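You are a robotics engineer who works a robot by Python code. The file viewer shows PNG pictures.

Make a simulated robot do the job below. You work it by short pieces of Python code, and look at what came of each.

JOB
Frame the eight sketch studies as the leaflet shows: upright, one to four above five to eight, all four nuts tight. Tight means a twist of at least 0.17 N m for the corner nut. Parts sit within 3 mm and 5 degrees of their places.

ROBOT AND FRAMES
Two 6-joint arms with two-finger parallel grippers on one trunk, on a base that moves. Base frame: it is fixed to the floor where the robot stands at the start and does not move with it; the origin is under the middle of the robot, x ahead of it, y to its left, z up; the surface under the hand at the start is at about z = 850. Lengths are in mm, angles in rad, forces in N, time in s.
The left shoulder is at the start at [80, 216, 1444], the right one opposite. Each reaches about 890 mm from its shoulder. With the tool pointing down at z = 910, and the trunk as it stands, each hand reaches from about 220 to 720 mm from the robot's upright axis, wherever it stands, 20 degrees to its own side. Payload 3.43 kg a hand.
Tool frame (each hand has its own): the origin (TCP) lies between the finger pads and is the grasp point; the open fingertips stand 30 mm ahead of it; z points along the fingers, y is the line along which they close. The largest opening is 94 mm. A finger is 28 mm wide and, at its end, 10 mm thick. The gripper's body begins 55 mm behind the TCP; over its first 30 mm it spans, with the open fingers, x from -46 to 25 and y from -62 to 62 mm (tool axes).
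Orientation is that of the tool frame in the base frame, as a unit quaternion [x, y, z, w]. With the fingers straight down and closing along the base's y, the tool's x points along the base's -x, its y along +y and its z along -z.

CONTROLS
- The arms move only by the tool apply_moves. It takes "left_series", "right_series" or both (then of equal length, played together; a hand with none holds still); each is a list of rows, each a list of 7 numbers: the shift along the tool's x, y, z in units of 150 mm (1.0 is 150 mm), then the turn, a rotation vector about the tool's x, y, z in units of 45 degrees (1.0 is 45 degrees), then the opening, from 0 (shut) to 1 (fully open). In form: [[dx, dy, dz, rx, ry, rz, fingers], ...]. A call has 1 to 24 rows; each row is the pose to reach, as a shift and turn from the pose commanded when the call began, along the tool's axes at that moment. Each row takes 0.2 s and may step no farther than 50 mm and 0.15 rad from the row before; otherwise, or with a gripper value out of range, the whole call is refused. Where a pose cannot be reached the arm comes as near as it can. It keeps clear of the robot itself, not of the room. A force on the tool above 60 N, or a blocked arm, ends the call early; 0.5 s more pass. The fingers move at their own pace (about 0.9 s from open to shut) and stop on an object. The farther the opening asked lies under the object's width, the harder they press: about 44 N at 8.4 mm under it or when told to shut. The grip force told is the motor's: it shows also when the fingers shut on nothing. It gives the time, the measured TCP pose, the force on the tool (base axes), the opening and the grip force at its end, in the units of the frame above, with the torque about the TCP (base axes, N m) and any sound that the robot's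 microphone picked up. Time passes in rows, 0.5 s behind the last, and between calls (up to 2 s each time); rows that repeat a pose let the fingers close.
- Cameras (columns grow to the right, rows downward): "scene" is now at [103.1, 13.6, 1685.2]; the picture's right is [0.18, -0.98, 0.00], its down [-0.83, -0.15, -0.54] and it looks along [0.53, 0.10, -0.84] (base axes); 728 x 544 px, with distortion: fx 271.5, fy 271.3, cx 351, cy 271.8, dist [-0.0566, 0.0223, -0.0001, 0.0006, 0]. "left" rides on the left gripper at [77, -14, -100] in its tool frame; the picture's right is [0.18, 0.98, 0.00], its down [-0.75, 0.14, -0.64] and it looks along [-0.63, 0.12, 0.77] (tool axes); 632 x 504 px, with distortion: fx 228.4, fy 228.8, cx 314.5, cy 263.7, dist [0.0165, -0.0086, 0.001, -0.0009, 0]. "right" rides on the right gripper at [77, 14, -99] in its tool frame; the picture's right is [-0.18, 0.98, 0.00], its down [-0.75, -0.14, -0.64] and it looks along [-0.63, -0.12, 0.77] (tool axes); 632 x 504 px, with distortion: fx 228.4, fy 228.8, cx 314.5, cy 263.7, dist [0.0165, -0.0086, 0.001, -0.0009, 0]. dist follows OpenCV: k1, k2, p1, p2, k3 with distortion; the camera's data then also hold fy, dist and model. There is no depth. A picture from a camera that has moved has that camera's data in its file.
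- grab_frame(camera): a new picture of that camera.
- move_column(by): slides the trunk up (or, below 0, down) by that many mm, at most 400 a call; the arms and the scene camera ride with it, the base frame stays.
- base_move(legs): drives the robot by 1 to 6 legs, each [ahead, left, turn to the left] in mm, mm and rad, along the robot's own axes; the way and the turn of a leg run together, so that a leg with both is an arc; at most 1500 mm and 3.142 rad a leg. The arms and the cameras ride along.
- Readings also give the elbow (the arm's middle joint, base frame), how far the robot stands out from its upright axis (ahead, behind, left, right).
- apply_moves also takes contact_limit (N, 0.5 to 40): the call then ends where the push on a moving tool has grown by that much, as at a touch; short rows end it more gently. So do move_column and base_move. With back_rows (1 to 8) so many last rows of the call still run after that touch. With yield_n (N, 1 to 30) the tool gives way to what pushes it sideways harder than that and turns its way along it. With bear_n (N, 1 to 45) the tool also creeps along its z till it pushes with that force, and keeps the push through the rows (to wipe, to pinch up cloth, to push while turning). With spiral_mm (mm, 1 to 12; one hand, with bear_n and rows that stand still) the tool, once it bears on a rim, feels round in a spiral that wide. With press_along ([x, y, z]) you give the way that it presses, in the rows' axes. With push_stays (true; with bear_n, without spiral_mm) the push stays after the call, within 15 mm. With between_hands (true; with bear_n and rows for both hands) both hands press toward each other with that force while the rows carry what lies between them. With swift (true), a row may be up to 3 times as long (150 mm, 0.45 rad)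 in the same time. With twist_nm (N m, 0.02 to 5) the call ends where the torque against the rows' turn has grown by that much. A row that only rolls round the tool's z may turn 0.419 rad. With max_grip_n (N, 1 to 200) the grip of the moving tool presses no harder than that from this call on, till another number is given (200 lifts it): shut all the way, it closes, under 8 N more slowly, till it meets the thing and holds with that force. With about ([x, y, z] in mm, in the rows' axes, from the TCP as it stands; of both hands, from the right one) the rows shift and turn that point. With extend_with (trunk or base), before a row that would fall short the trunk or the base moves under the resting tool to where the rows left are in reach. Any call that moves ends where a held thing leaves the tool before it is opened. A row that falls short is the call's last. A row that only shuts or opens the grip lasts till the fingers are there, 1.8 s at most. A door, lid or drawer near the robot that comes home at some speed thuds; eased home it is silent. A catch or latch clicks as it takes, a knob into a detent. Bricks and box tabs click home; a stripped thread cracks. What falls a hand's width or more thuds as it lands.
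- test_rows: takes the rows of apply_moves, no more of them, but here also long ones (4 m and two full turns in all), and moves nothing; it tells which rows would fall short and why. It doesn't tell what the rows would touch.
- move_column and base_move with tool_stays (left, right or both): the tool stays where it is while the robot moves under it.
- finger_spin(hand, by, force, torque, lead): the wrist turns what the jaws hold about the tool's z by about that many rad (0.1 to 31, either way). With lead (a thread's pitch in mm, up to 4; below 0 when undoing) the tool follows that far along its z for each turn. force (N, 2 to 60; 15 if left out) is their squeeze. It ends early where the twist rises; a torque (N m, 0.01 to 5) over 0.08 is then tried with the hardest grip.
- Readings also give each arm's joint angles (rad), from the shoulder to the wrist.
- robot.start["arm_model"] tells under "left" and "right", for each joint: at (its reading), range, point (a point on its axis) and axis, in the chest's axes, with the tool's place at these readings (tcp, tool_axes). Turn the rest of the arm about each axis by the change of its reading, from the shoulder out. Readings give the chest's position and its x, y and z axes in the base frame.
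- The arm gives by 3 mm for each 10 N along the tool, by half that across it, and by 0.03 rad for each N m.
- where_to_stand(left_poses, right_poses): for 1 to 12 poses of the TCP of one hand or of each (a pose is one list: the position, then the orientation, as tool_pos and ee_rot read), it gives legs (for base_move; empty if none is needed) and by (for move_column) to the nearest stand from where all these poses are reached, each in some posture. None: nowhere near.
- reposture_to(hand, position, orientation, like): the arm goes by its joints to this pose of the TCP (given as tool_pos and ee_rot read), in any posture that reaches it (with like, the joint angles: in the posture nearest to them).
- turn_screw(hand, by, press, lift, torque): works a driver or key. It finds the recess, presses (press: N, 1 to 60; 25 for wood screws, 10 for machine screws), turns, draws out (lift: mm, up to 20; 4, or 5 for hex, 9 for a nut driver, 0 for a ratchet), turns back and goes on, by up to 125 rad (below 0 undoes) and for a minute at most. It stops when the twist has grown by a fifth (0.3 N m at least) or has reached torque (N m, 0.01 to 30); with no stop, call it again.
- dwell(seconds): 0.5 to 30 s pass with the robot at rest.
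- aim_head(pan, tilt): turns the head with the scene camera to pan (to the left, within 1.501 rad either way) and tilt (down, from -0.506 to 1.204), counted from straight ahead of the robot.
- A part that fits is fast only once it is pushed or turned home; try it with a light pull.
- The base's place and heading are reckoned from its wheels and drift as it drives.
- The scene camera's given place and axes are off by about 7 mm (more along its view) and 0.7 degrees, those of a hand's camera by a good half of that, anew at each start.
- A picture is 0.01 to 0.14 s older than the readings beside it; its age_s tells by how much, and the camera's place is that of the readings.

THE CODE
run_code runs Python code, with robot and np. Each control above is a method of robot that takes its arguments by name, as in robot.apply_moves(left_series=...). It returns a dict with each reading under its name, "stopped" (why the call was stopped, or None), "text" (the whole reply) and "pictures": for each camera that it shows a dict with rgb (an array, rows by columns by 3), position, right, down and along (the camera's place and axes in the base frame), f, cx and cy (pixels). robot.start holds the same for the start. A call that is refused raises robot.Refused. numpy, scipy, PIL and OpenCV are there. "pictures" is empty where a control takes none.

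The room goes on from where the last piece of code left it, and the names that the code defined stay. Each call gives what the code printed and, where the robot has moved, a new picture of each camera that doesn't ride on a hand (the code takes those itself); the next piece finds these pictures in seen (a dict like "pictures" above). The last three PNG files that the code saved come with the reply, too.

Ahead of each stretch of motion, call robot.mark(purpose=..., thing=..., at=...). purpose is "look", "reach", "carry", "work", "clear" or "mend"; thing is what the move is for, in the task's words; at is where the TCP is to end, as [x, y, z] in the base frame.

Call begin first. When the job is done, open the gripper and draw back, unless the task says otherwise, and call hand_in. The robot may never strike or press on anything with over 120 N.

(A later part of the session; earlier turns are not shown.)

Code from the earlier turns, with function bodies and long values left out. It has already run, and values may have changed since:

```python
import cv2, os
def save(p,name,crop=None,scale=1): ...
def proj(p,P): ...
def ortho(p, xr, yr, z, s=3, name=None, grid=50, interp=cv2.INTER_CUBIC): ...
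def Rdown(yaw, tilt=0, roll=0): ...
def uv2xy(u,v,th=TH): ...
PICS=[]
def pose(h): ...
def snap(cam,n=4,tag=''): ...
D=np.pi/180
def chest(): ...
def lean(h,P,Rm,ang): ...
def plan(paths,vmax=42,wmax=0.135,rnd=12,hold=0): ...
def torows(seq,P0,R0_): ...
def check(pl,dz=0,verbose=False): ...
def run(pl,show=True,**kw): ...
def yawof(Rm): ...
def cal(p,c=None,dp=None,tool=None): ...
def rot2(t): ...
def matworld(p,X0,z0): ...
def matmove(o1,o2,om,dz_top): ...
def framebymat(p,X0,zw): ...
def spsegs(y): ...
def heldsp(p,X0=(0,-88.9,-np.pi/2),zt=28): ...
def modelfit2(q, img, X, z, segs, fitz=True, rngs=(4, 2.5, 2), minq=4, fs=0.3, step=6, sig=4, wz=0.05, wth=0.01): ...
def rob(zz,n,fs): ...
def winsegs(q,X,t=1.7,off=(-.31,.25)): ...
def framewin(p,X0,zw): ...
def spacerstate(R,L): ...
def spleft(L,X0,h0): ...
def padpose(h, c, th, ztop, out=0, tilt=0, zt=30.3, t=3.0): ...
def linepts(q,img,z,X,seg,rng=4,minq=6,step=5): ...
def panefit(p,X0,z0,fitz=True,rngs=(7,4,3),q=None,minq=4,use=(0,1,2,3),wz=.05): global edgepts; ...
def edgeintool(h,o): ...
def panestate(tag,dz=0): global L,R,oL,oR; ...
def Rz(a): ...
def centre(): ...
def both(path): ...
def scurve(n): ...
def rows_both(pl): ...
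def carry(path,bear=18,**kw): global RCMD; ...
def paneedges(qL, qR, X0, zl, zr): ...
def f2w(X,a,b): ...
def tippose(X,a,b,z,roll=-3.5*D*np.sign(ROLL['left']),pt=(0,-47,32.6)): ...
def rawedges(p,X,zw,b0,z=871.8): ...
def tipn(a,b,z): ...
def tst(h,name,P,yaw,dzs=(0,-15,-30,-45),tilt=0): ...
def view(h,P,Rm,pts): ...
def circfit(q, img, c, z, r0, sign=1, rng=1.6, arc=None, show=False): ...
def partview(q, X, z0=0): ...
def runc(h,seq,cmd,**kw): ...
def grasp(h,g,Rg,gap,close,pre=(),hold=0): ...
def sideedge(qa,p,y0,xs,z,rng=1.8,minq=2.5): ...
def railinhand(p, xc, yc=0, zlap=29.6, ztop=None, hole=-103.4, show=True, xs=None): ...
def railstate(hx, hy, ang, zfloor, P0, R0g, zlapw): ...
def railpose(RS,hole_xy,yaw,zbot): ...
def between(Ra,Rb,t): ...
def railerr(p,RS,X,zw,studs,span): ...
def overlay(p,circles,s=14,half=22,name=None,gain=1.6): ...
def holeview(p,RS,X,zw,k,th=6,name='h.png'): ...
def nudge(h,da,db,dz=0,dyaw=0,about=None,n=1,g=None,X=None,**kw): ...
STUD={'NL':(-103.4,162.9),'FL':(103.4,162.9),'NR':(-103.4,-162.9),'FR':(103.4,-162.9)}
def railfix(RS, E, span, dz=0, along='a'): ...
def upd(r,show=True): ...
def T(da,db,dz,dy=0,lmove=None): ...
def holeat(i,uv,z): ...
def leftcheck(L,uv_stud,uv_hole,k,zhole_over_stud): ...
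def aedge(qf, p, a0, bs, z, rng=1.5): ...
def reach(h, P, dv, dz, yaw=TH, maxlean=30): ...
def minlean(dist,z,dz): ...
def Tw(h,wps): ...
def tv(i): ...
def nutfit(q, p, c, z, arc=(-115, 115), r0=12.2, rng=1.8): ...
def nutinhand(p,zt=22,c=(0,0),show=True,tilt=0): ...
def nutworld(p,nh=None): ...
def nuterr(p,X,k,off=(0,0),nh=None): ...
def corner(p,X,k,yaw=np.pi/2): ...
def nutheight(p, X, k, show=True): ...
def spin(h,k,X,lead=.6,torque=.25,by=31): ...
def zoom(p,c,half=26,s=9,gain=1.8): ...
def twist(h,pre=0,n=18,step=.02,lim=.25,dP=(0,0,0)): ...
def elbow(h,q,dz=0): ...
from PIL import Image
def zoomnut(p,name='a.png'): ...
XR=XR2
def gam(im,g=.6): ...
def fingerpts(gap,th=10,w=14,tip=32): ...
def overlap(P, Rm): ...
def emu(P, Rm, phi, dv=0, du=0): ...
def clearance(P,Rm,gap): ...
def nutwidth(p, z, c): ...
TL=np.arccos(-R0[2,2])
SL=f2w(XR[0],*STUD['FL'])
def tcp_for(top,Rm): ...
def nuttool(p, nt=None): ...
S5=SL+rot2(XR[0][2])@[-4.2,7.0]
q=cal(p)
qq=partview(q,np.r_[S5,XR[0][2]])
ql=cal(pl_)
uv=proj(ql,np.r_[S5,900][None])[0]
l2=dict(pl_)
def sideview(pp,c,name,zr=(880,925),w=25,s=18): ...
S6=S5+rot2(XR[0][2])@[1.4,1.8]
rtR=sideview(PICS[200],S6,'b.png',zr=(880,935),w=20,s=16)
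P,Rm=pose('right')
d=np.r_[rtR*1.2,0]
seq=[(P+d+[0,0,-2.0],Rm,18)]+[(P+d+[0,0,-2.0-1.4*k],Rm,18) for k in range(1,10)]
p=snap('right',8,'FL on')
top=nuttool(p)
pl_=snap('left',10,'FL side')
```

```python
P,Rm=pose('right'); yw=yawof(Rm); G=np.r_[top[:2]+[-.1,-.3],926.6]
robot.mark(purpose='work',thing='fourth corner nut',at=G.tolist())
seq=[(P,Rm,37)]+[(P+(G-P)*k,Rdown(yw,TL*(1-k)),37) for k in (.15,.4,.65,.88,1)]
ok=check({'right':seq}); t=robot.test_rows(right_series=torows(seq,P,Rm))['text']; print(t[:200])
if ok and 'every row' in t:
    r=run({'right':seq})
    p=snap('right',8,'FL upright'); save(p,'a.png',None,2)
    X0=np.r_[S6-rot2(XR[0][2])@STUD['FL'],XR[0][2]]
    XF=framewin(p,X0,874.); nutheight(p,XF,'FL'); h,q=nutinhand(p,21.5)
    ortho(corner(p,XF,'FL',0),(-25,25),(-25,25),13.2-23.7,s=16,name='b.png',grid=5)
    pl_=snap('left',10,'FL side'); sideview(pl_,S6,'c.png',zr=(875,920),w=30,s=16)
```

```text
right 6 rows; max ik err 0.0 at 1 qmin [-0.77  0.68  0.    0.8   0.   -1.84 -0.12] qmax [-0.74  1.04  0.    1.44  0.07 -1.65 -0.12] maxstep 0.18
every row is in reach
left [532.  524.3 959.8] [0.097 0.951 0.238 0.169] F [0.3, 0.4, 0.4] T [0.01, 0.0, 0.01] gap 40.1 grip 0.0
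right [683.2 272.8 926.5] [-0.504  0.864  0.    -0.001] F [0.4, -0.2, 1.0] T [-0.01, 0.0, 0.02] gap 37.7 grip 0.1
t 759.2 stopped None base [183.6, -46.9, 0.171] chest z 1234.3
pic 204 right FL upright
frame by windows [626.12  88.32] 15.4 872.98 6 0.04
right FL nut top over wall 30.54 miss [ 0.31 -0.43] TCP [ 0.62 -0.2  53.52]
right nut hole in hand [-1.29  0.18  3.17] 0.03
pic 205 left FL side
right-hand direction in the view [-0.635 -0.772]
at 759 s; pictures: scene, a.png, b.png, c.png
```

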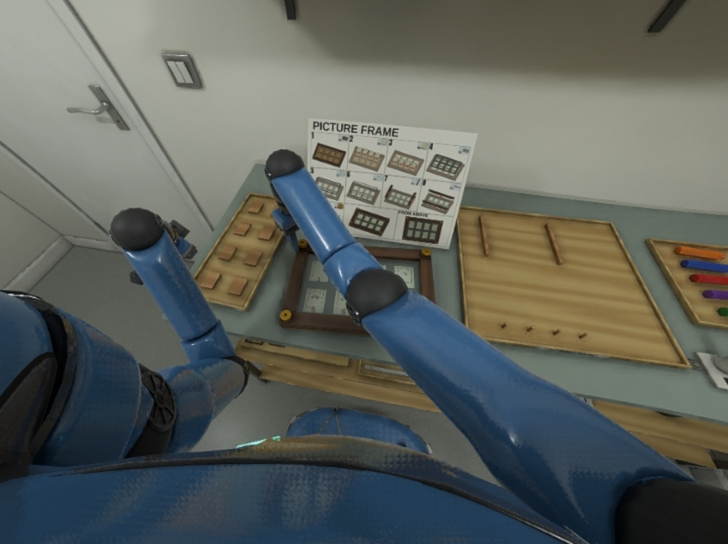

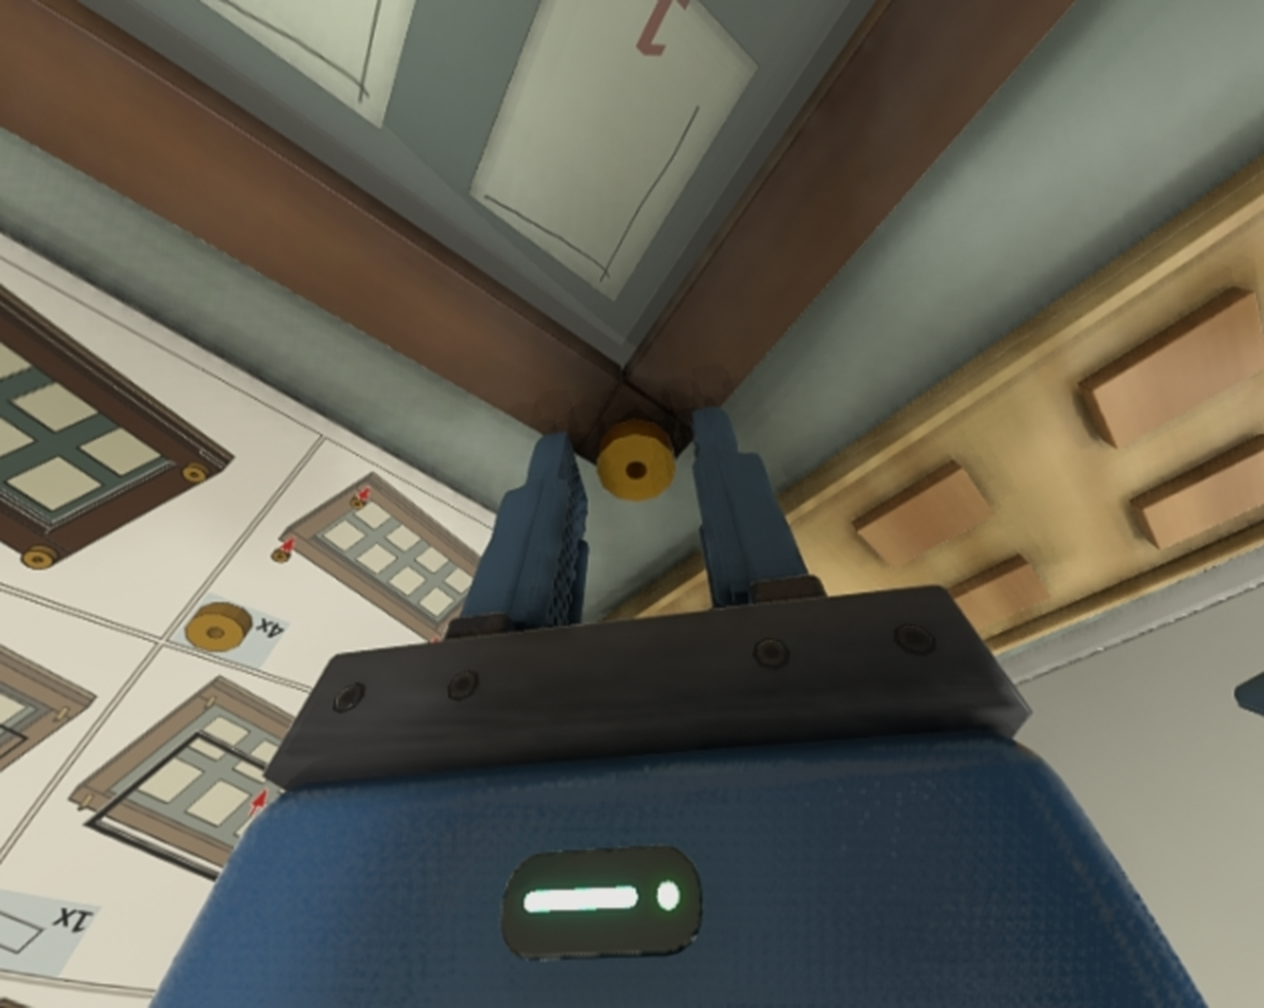

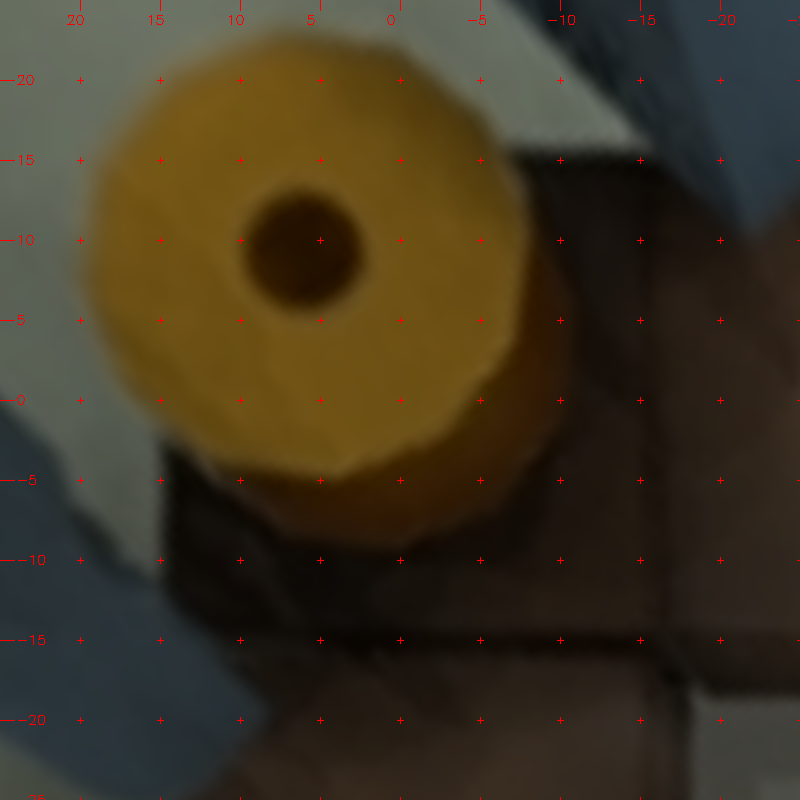

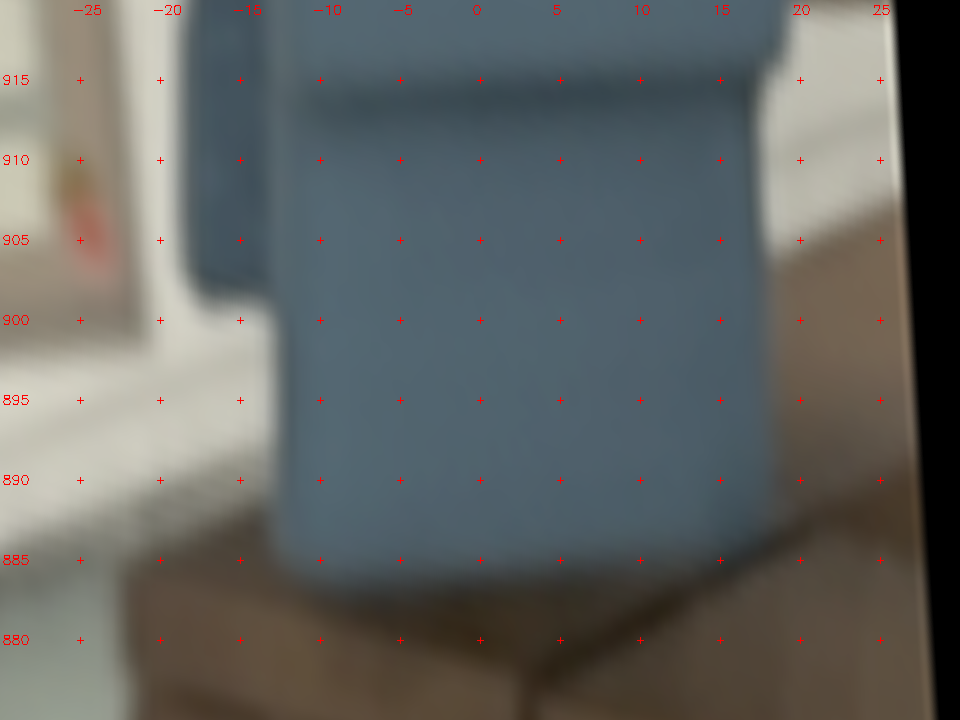

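```python
r,p,XF2=spin('right','FL',XF,lead=.7,torque=.25,by=31)
zoomnut(p); save(p,'b.png',None,1.5)
```

```text
right [683.5, 271.6, 924.8] F [-0.7, 0.1, 0.8] t 820.3 : 1 | fingers rolled: 18.5 | strokes: 7
pic 206 right spun FL
frame by windows [627.    90.24] 15.22 876.81 5 0.07
right FL nut top over wall 30.4 miss [ 0.28 -0.2 ] TCP [-1.26 -2.74 47.99]
right nut hole in hand [-0.19 -0.22  3.21] 0.04
at 820 s; pictures: scene, a.png, b.png
```

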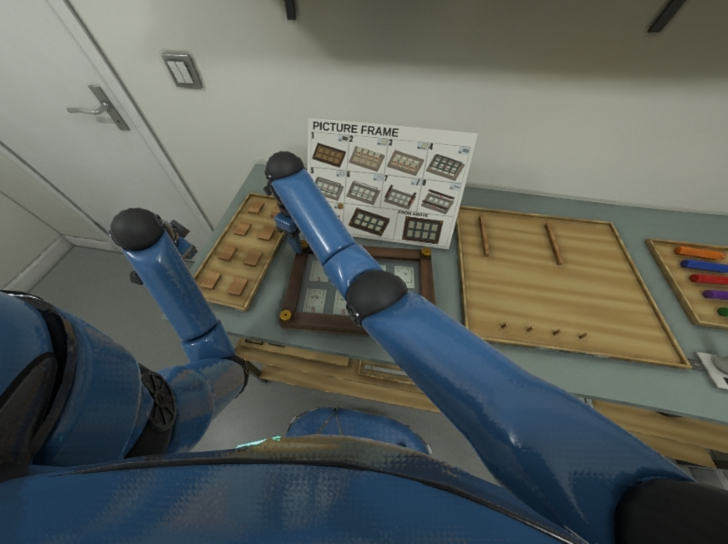

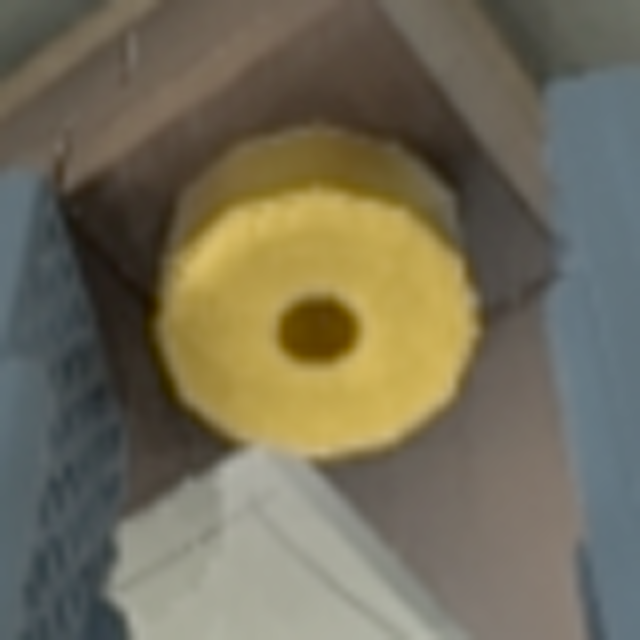

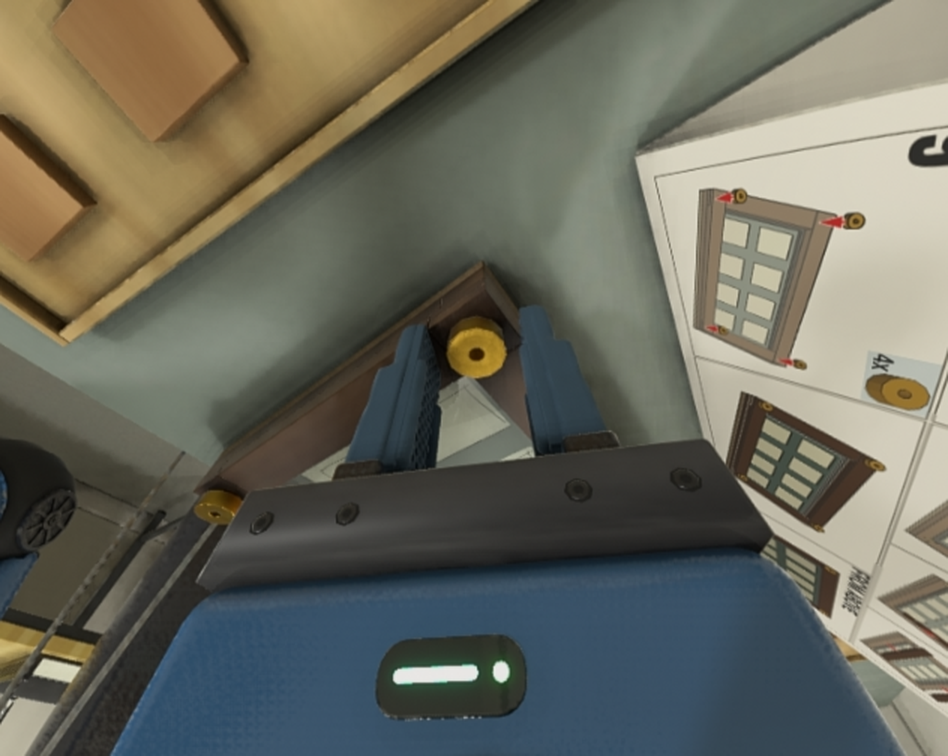

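```python
r,p,XF2=spin('right','FL',XF,lead=.4,torque=.25,by=16)
print(r['stopped'])
zoomnut(p); save(p,'b.png',None,1.5)
```

```text
right [684.2, 271.8, 921.7] F [0.2, -1.1, 0.0] t 898.2 : 1 | fingers rolled: 14.853 | strokes: 8 | stopped: the twist at the wrist rose to the torque asked for
pic 207 right spun FL
frame by windows [624.92  84.41] 14.66 871.07 13 0.47
right FL nut top over wall 24.74 miss [1.28 0.14] TCP [ 1.38  3.39 50.63]
right nut hole in hand [ 0.22 -0.5   3.19] 0.07
the twist at the wrist rose to the torque asked for
at 898 s; pictures: scene, a.png, b.png
```

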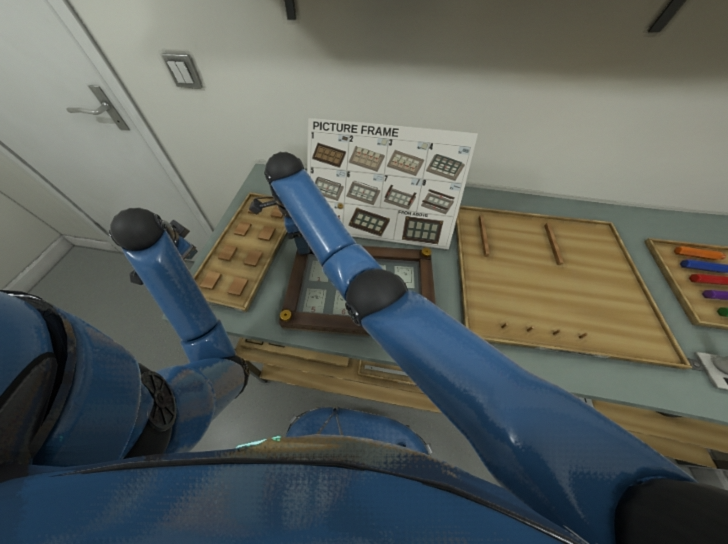

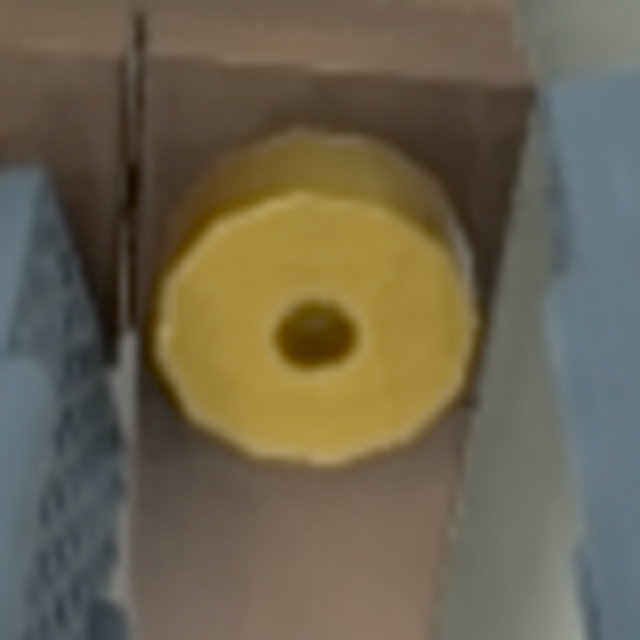

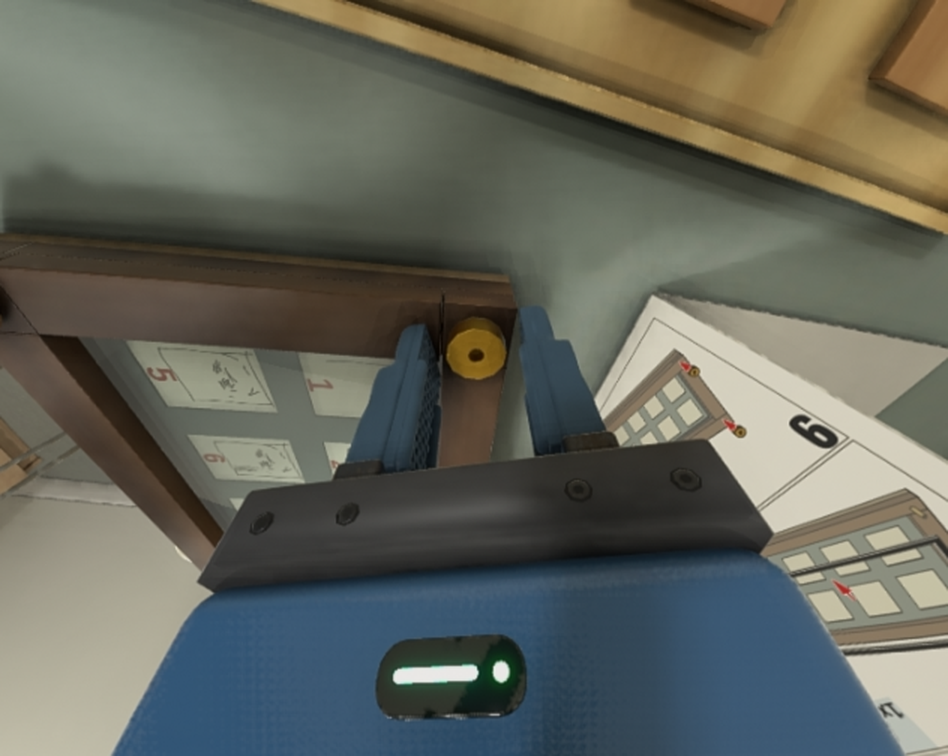

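```python
P0,R0=pose('right'); y0=yawof(R0); print(y0/D)
a=P0+[0,0,18]; b=P0+[-14,-22,42]; c_=np.r_[uv2xy(655,-60),1000]; e_=np.r_[uv2xy(600,-330),1010]
w=[(a,R0,42,.5),(b,lean('right',b,Rdown(y0+8*D),10*D),60),(c_,lean('right',c_,Rdown(-25*D),32*D),94),(e_,lean('right',e_,Rdown(5*D),42*D),94)]
Pl,Rl=pose('left')
pl=plan({'right':w},rnd=16); n=len(pl['right']); pl['left']=[(Pl,Rl,min(94,40+12*(i+1))) for i in range(n)]
ok=check(pl); t=robot.test_rows(right_series=torows(pl['right'],P0,R0))['text']; print(t[:300])
if ok and 'every row' in t:
    robot.mark(purpose='clear',thing='finished frame',at=e_.tolist())
    r=run(pl)
    s=snap('scene',12,'final'); save(s,'a.png',(260,100,500,350),5)
```

```text
-59.33415563220288
right 15 rows; max ik err 41.6 at 14 qmin [-0.77  0.12  0.    0.83 -0.12 -2.01 -0.03] qmax [ 0.11  1.03  0.    2.57  0.   -1.86  1.96] maxstep 0.26
left 15 rows; max ik err 0.0 at 0 qmin [ 0.68  0.27  0.    2.25 -0.   -1.92 -1.05] qmax [ 0.68  0.27  0.    2.25 -0.   -1.92 -1.05] maxstep 0.01
right hand would fall short: row 4, 5, 6, 7, 8, 9, 10, 11, 12, 13, 14, 15 (row 4: joint 5 at its end (1 is at the shoulder); short by 29.0 mm and 0.087 rad; the last pose is in reach with the trunk moved by 100.0 mm; with extend_with the robot looks for a place from which the rows are in reach)
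at 898 s; pictures: scene
```

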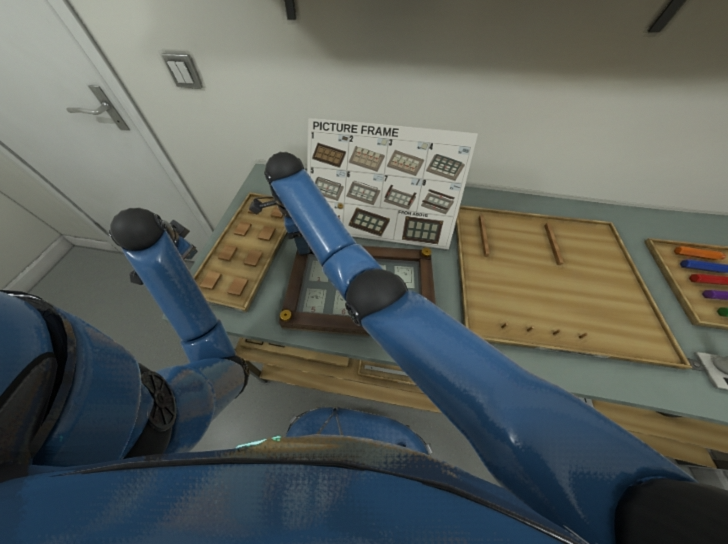

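```python
e_=np.r_[uv2xy(660,-340),1085]
robot.mark(purpose='clear',thing='finished frame',at=e_.tolist())
r=upd(robot.move_column(by=165))
P0,R0=pose('right'); y0=yawof(R0)
b=np.r_[uv2xy(700,70),1087]; c_=np.r_[uv2xy(680,-130),1086]
w=[(b,lean('right',b,Rdown(y0+8*D),10*D),60),(c_,lean('right',c_,Rdown(-25*D),27*D),94),(e_,lean('right',e_,Rdown(5*D),32*D),94)]
Pl,Rl=pose('left')
pl=plan({'right':w},rnd=30); n=len(pl['right']); pl['left']=[(Pl,Rl,min(94,40+12*(i+1))) for i in range(n)]
ok=check(pl); t=robot.test_rows(right_series=torows(pl['right'],P0,R0))['text']; print(t[:300])
if ok and 'every row' in t and not r['stopped']:
    r=run(pl)
    s=snap('scene',12,'final'); save(s,'a.png',(260,130,500,370),5)
```

```text
left [ 532.9  524.5 1124.7] [0.097 0.951 0.238 0.169] F [0.2, -0.5, -0.3] T [-0.01, -0.01, -0.05] gap 40.1 grip 0.1
right [ 683.3  271.7 1086.3] [ 0.495  0.869 -0.004  0.005] F [-0.1, -0.8, -0.5] T [-0.01, 0.03, -0.05] gap 37.7 grip 0.0
t 900.8 stopped None base [183.6, -46.9, 0.171] chest z 1396.5
right 14 rows; max ik err 5.0 at 4 qmin [-0.75  0.08  0.    1.01 -0.06 -2.01 -0.04] qmax [ 0.12  0.93  0.    2.36  0.   -1.89  1.92] maxstep 0.28
left 14 rows; max ik err 0.0 at 0 qmin [ 0.68  0.27  0.    2.25 -0.   -1.93 -1.05] qmax [ 0.68  0.27  0.    2.25 -0.   -1.93 -1.05] maxstep 0.0
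right hand would fall short: row 4, 5 (row 4: joint 5 at its end (1 is at the shoulder); short by 21.0 mm and 0.052 rad; another posture of the arm reaches the last pose; with extend_with the robot looks for a place from which the rows are in reach)
at 901 s; pictures: scene
```

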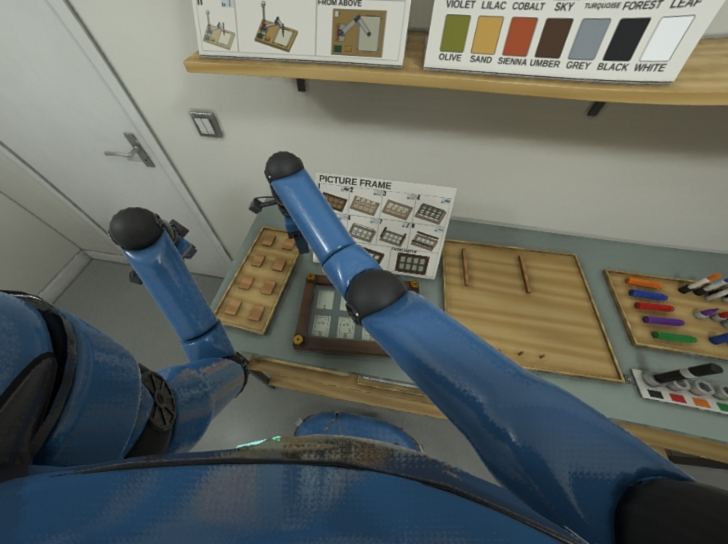

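```python
b=np.r_[uv2xy(702,70),1080]; c_=np.r_[uv2xy(685,-130),1072]; e_=np.r_[uv2xy(660,-380),1070]
w=[(b,lean('right',b,Rdown(y0+8*D),14*D),60),(c_,lean('right',c_,Rdown(-25*D),28*D),94),(e_,lean('right',e_,Rdown(5*D),30*D),94)]
pl=plan({'right':w},rnd=30); n=len(pl['right']); pl['left']=[(Pl,Rl,min(94,40+12*(i+1))) for i in range(n)]
ok=check(pl); t=robot.test_rows(right_series=torows(pl['right'],P0,R0))['text']; print(t[:300])
if ok and 'every row' in t:
    robot.mark(purpose='clear',thing='finished frame',at=e_.tolist())
    r=run(pl)
    s=snap('scene',12,'final'); save(s,'a.png',(270,160,480,380),5.5)
    qq=partview(s,XF[0]); ortho(qq,(-150,150),(-210,210),880,s=3,name='b.png',grid=0)
    p=snap('right',6,'final'); save(p,'c.png',None,1.5)
```

```text
right 14 rows; max ik err 0.0 at 12 qmin [-0.75  0.09  0.    1.04 -0.05 -1.96 -0.13] qmax [ 0.21  0.91  0.    2.31  0.   -1.87  1.92] maxstep 0.32
left 14 rows; max ik err 0.0 at 0 qmin [ 0.68  0.27  0.    2.25 -0.   -1.93 -1.05] qmax [ 0.68  0.27  0.    2.25 -0.   -1.93 -1.05] maxstep 0.0
every row is in reach
left [ 532.6  523.7 1125.1] [0.097 0.952 0.237 0.169] F [0.0, 0.8, -0.4] T [0.03, 0.0, 0.03] gap 93.9 grip 0.1
right [ 713.5 -266.  1072.8] [-0.044  0.966 -0.023  0.256] F [0.4, -0.3, 0.6] T [-0.04, 0.01, -0.02] gap 93.7 grip 0.0
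t 904.1 stopped None base [183.6, -46.9, 0.171] chest z 1396.5
pic 208 scene final
pic 209 right final
at 904 s; pictures: scene, a.png, b.png, c.png
```

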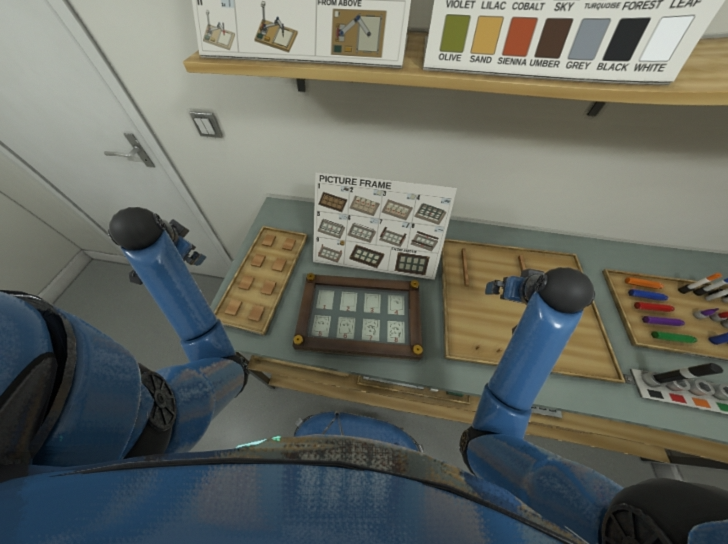

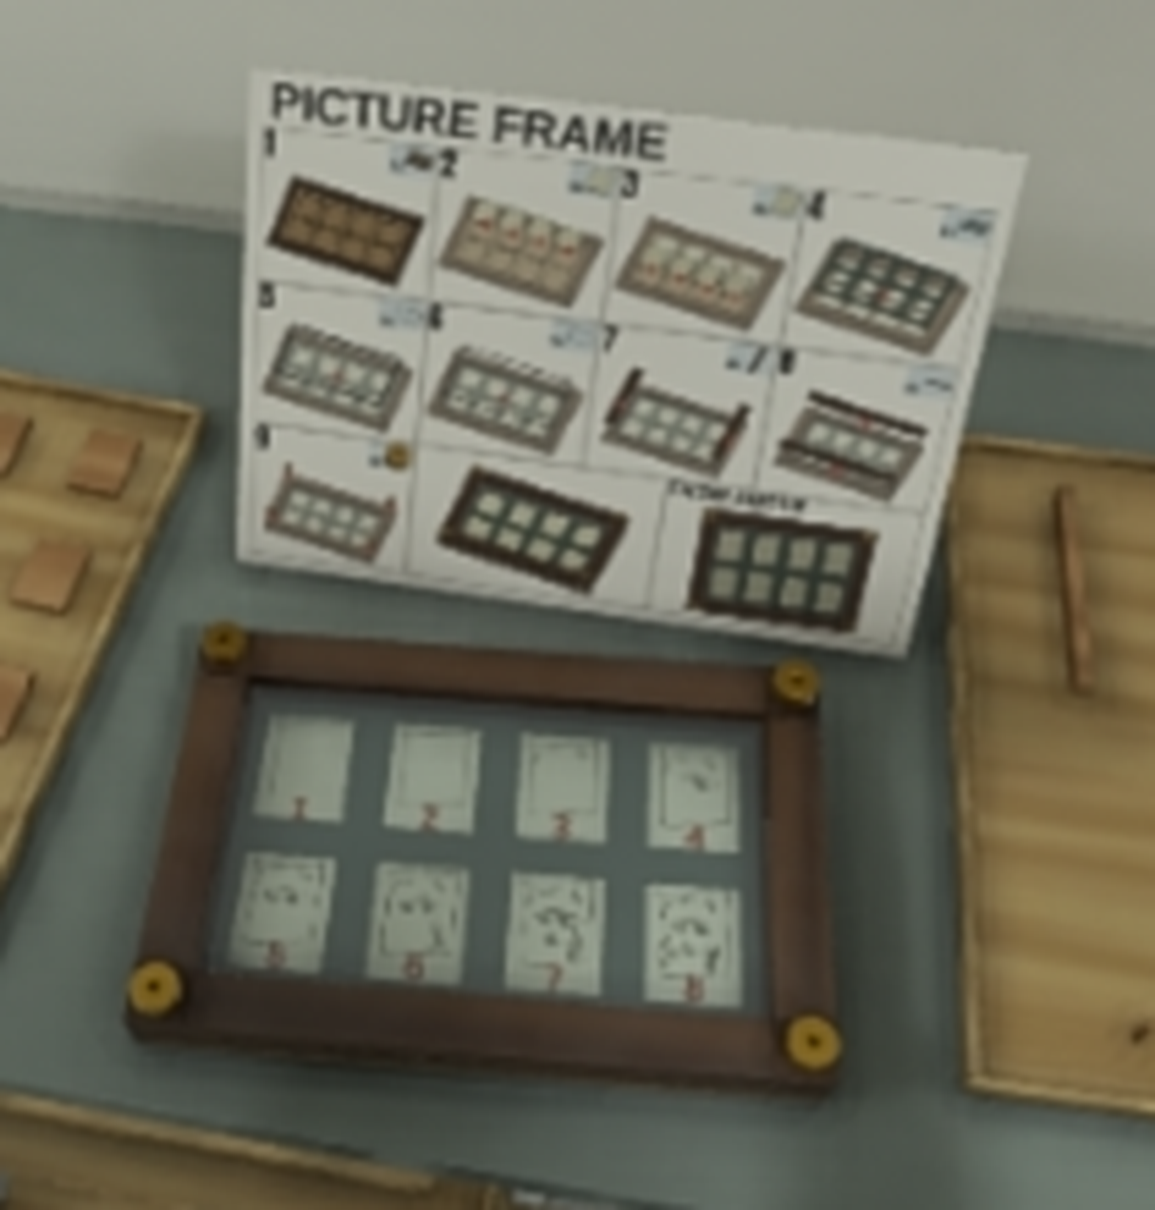

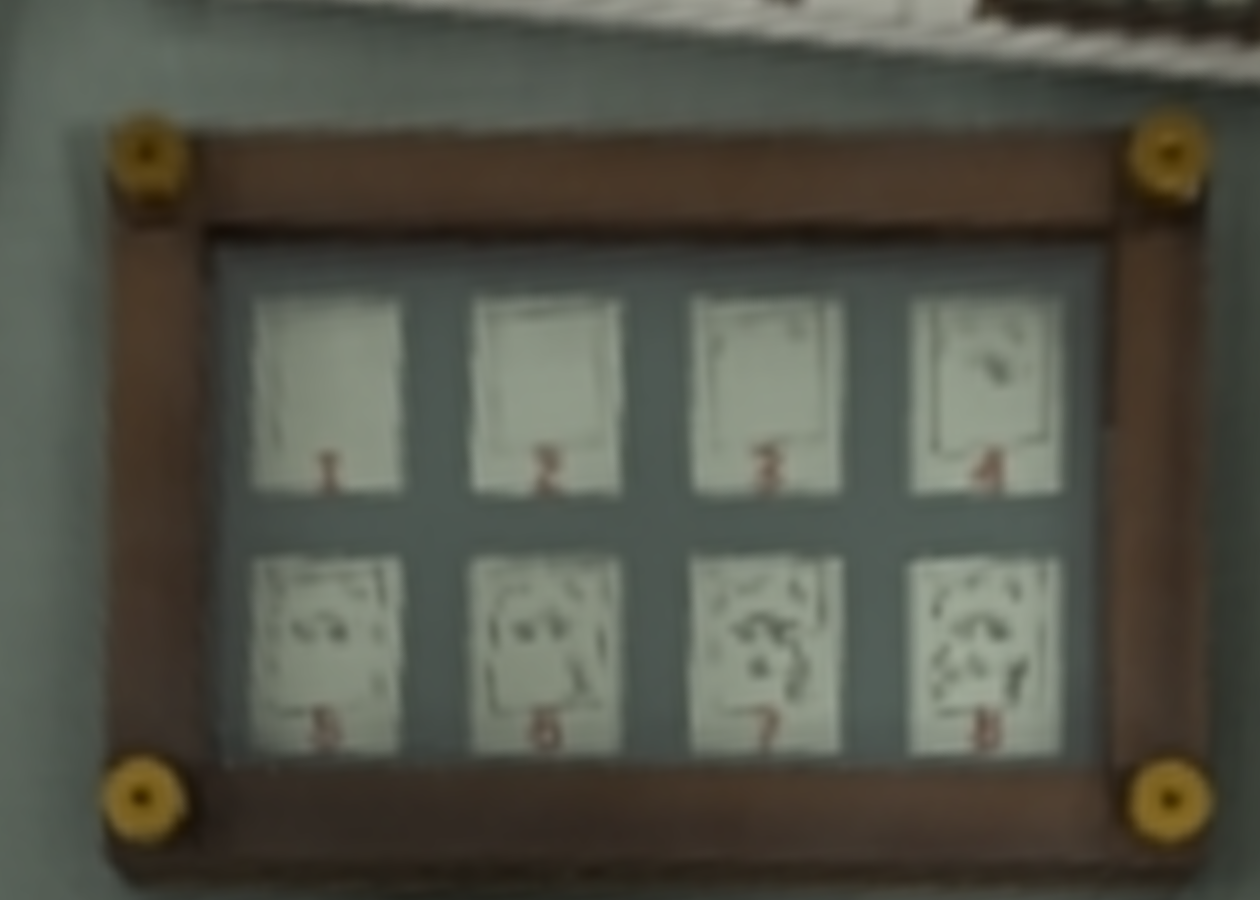

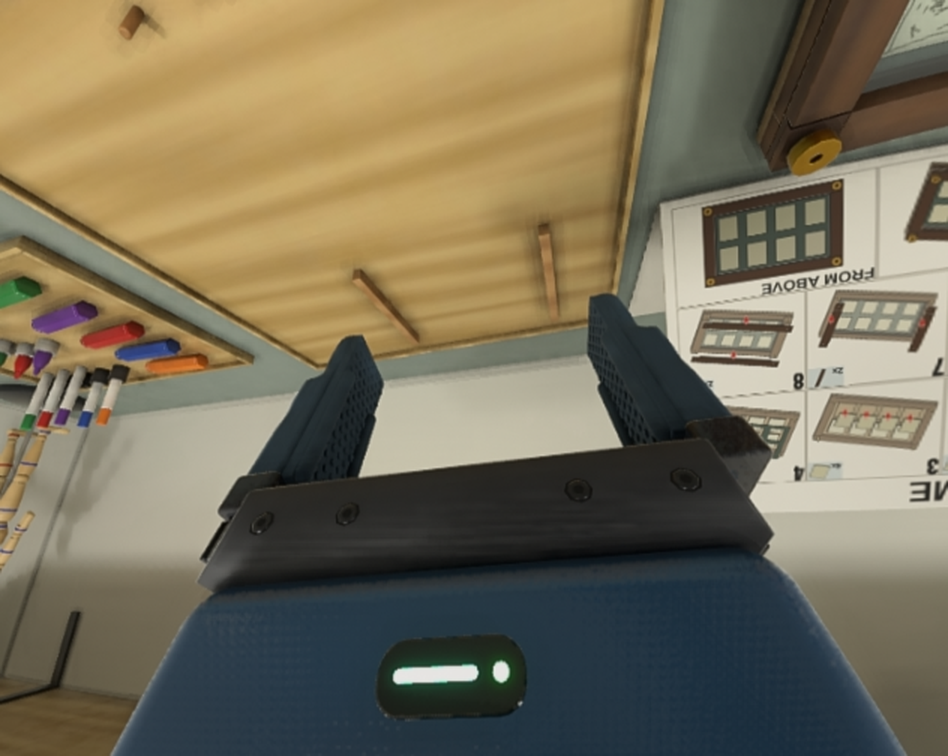

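Request:
hand_in()

```text
Handed in.
```

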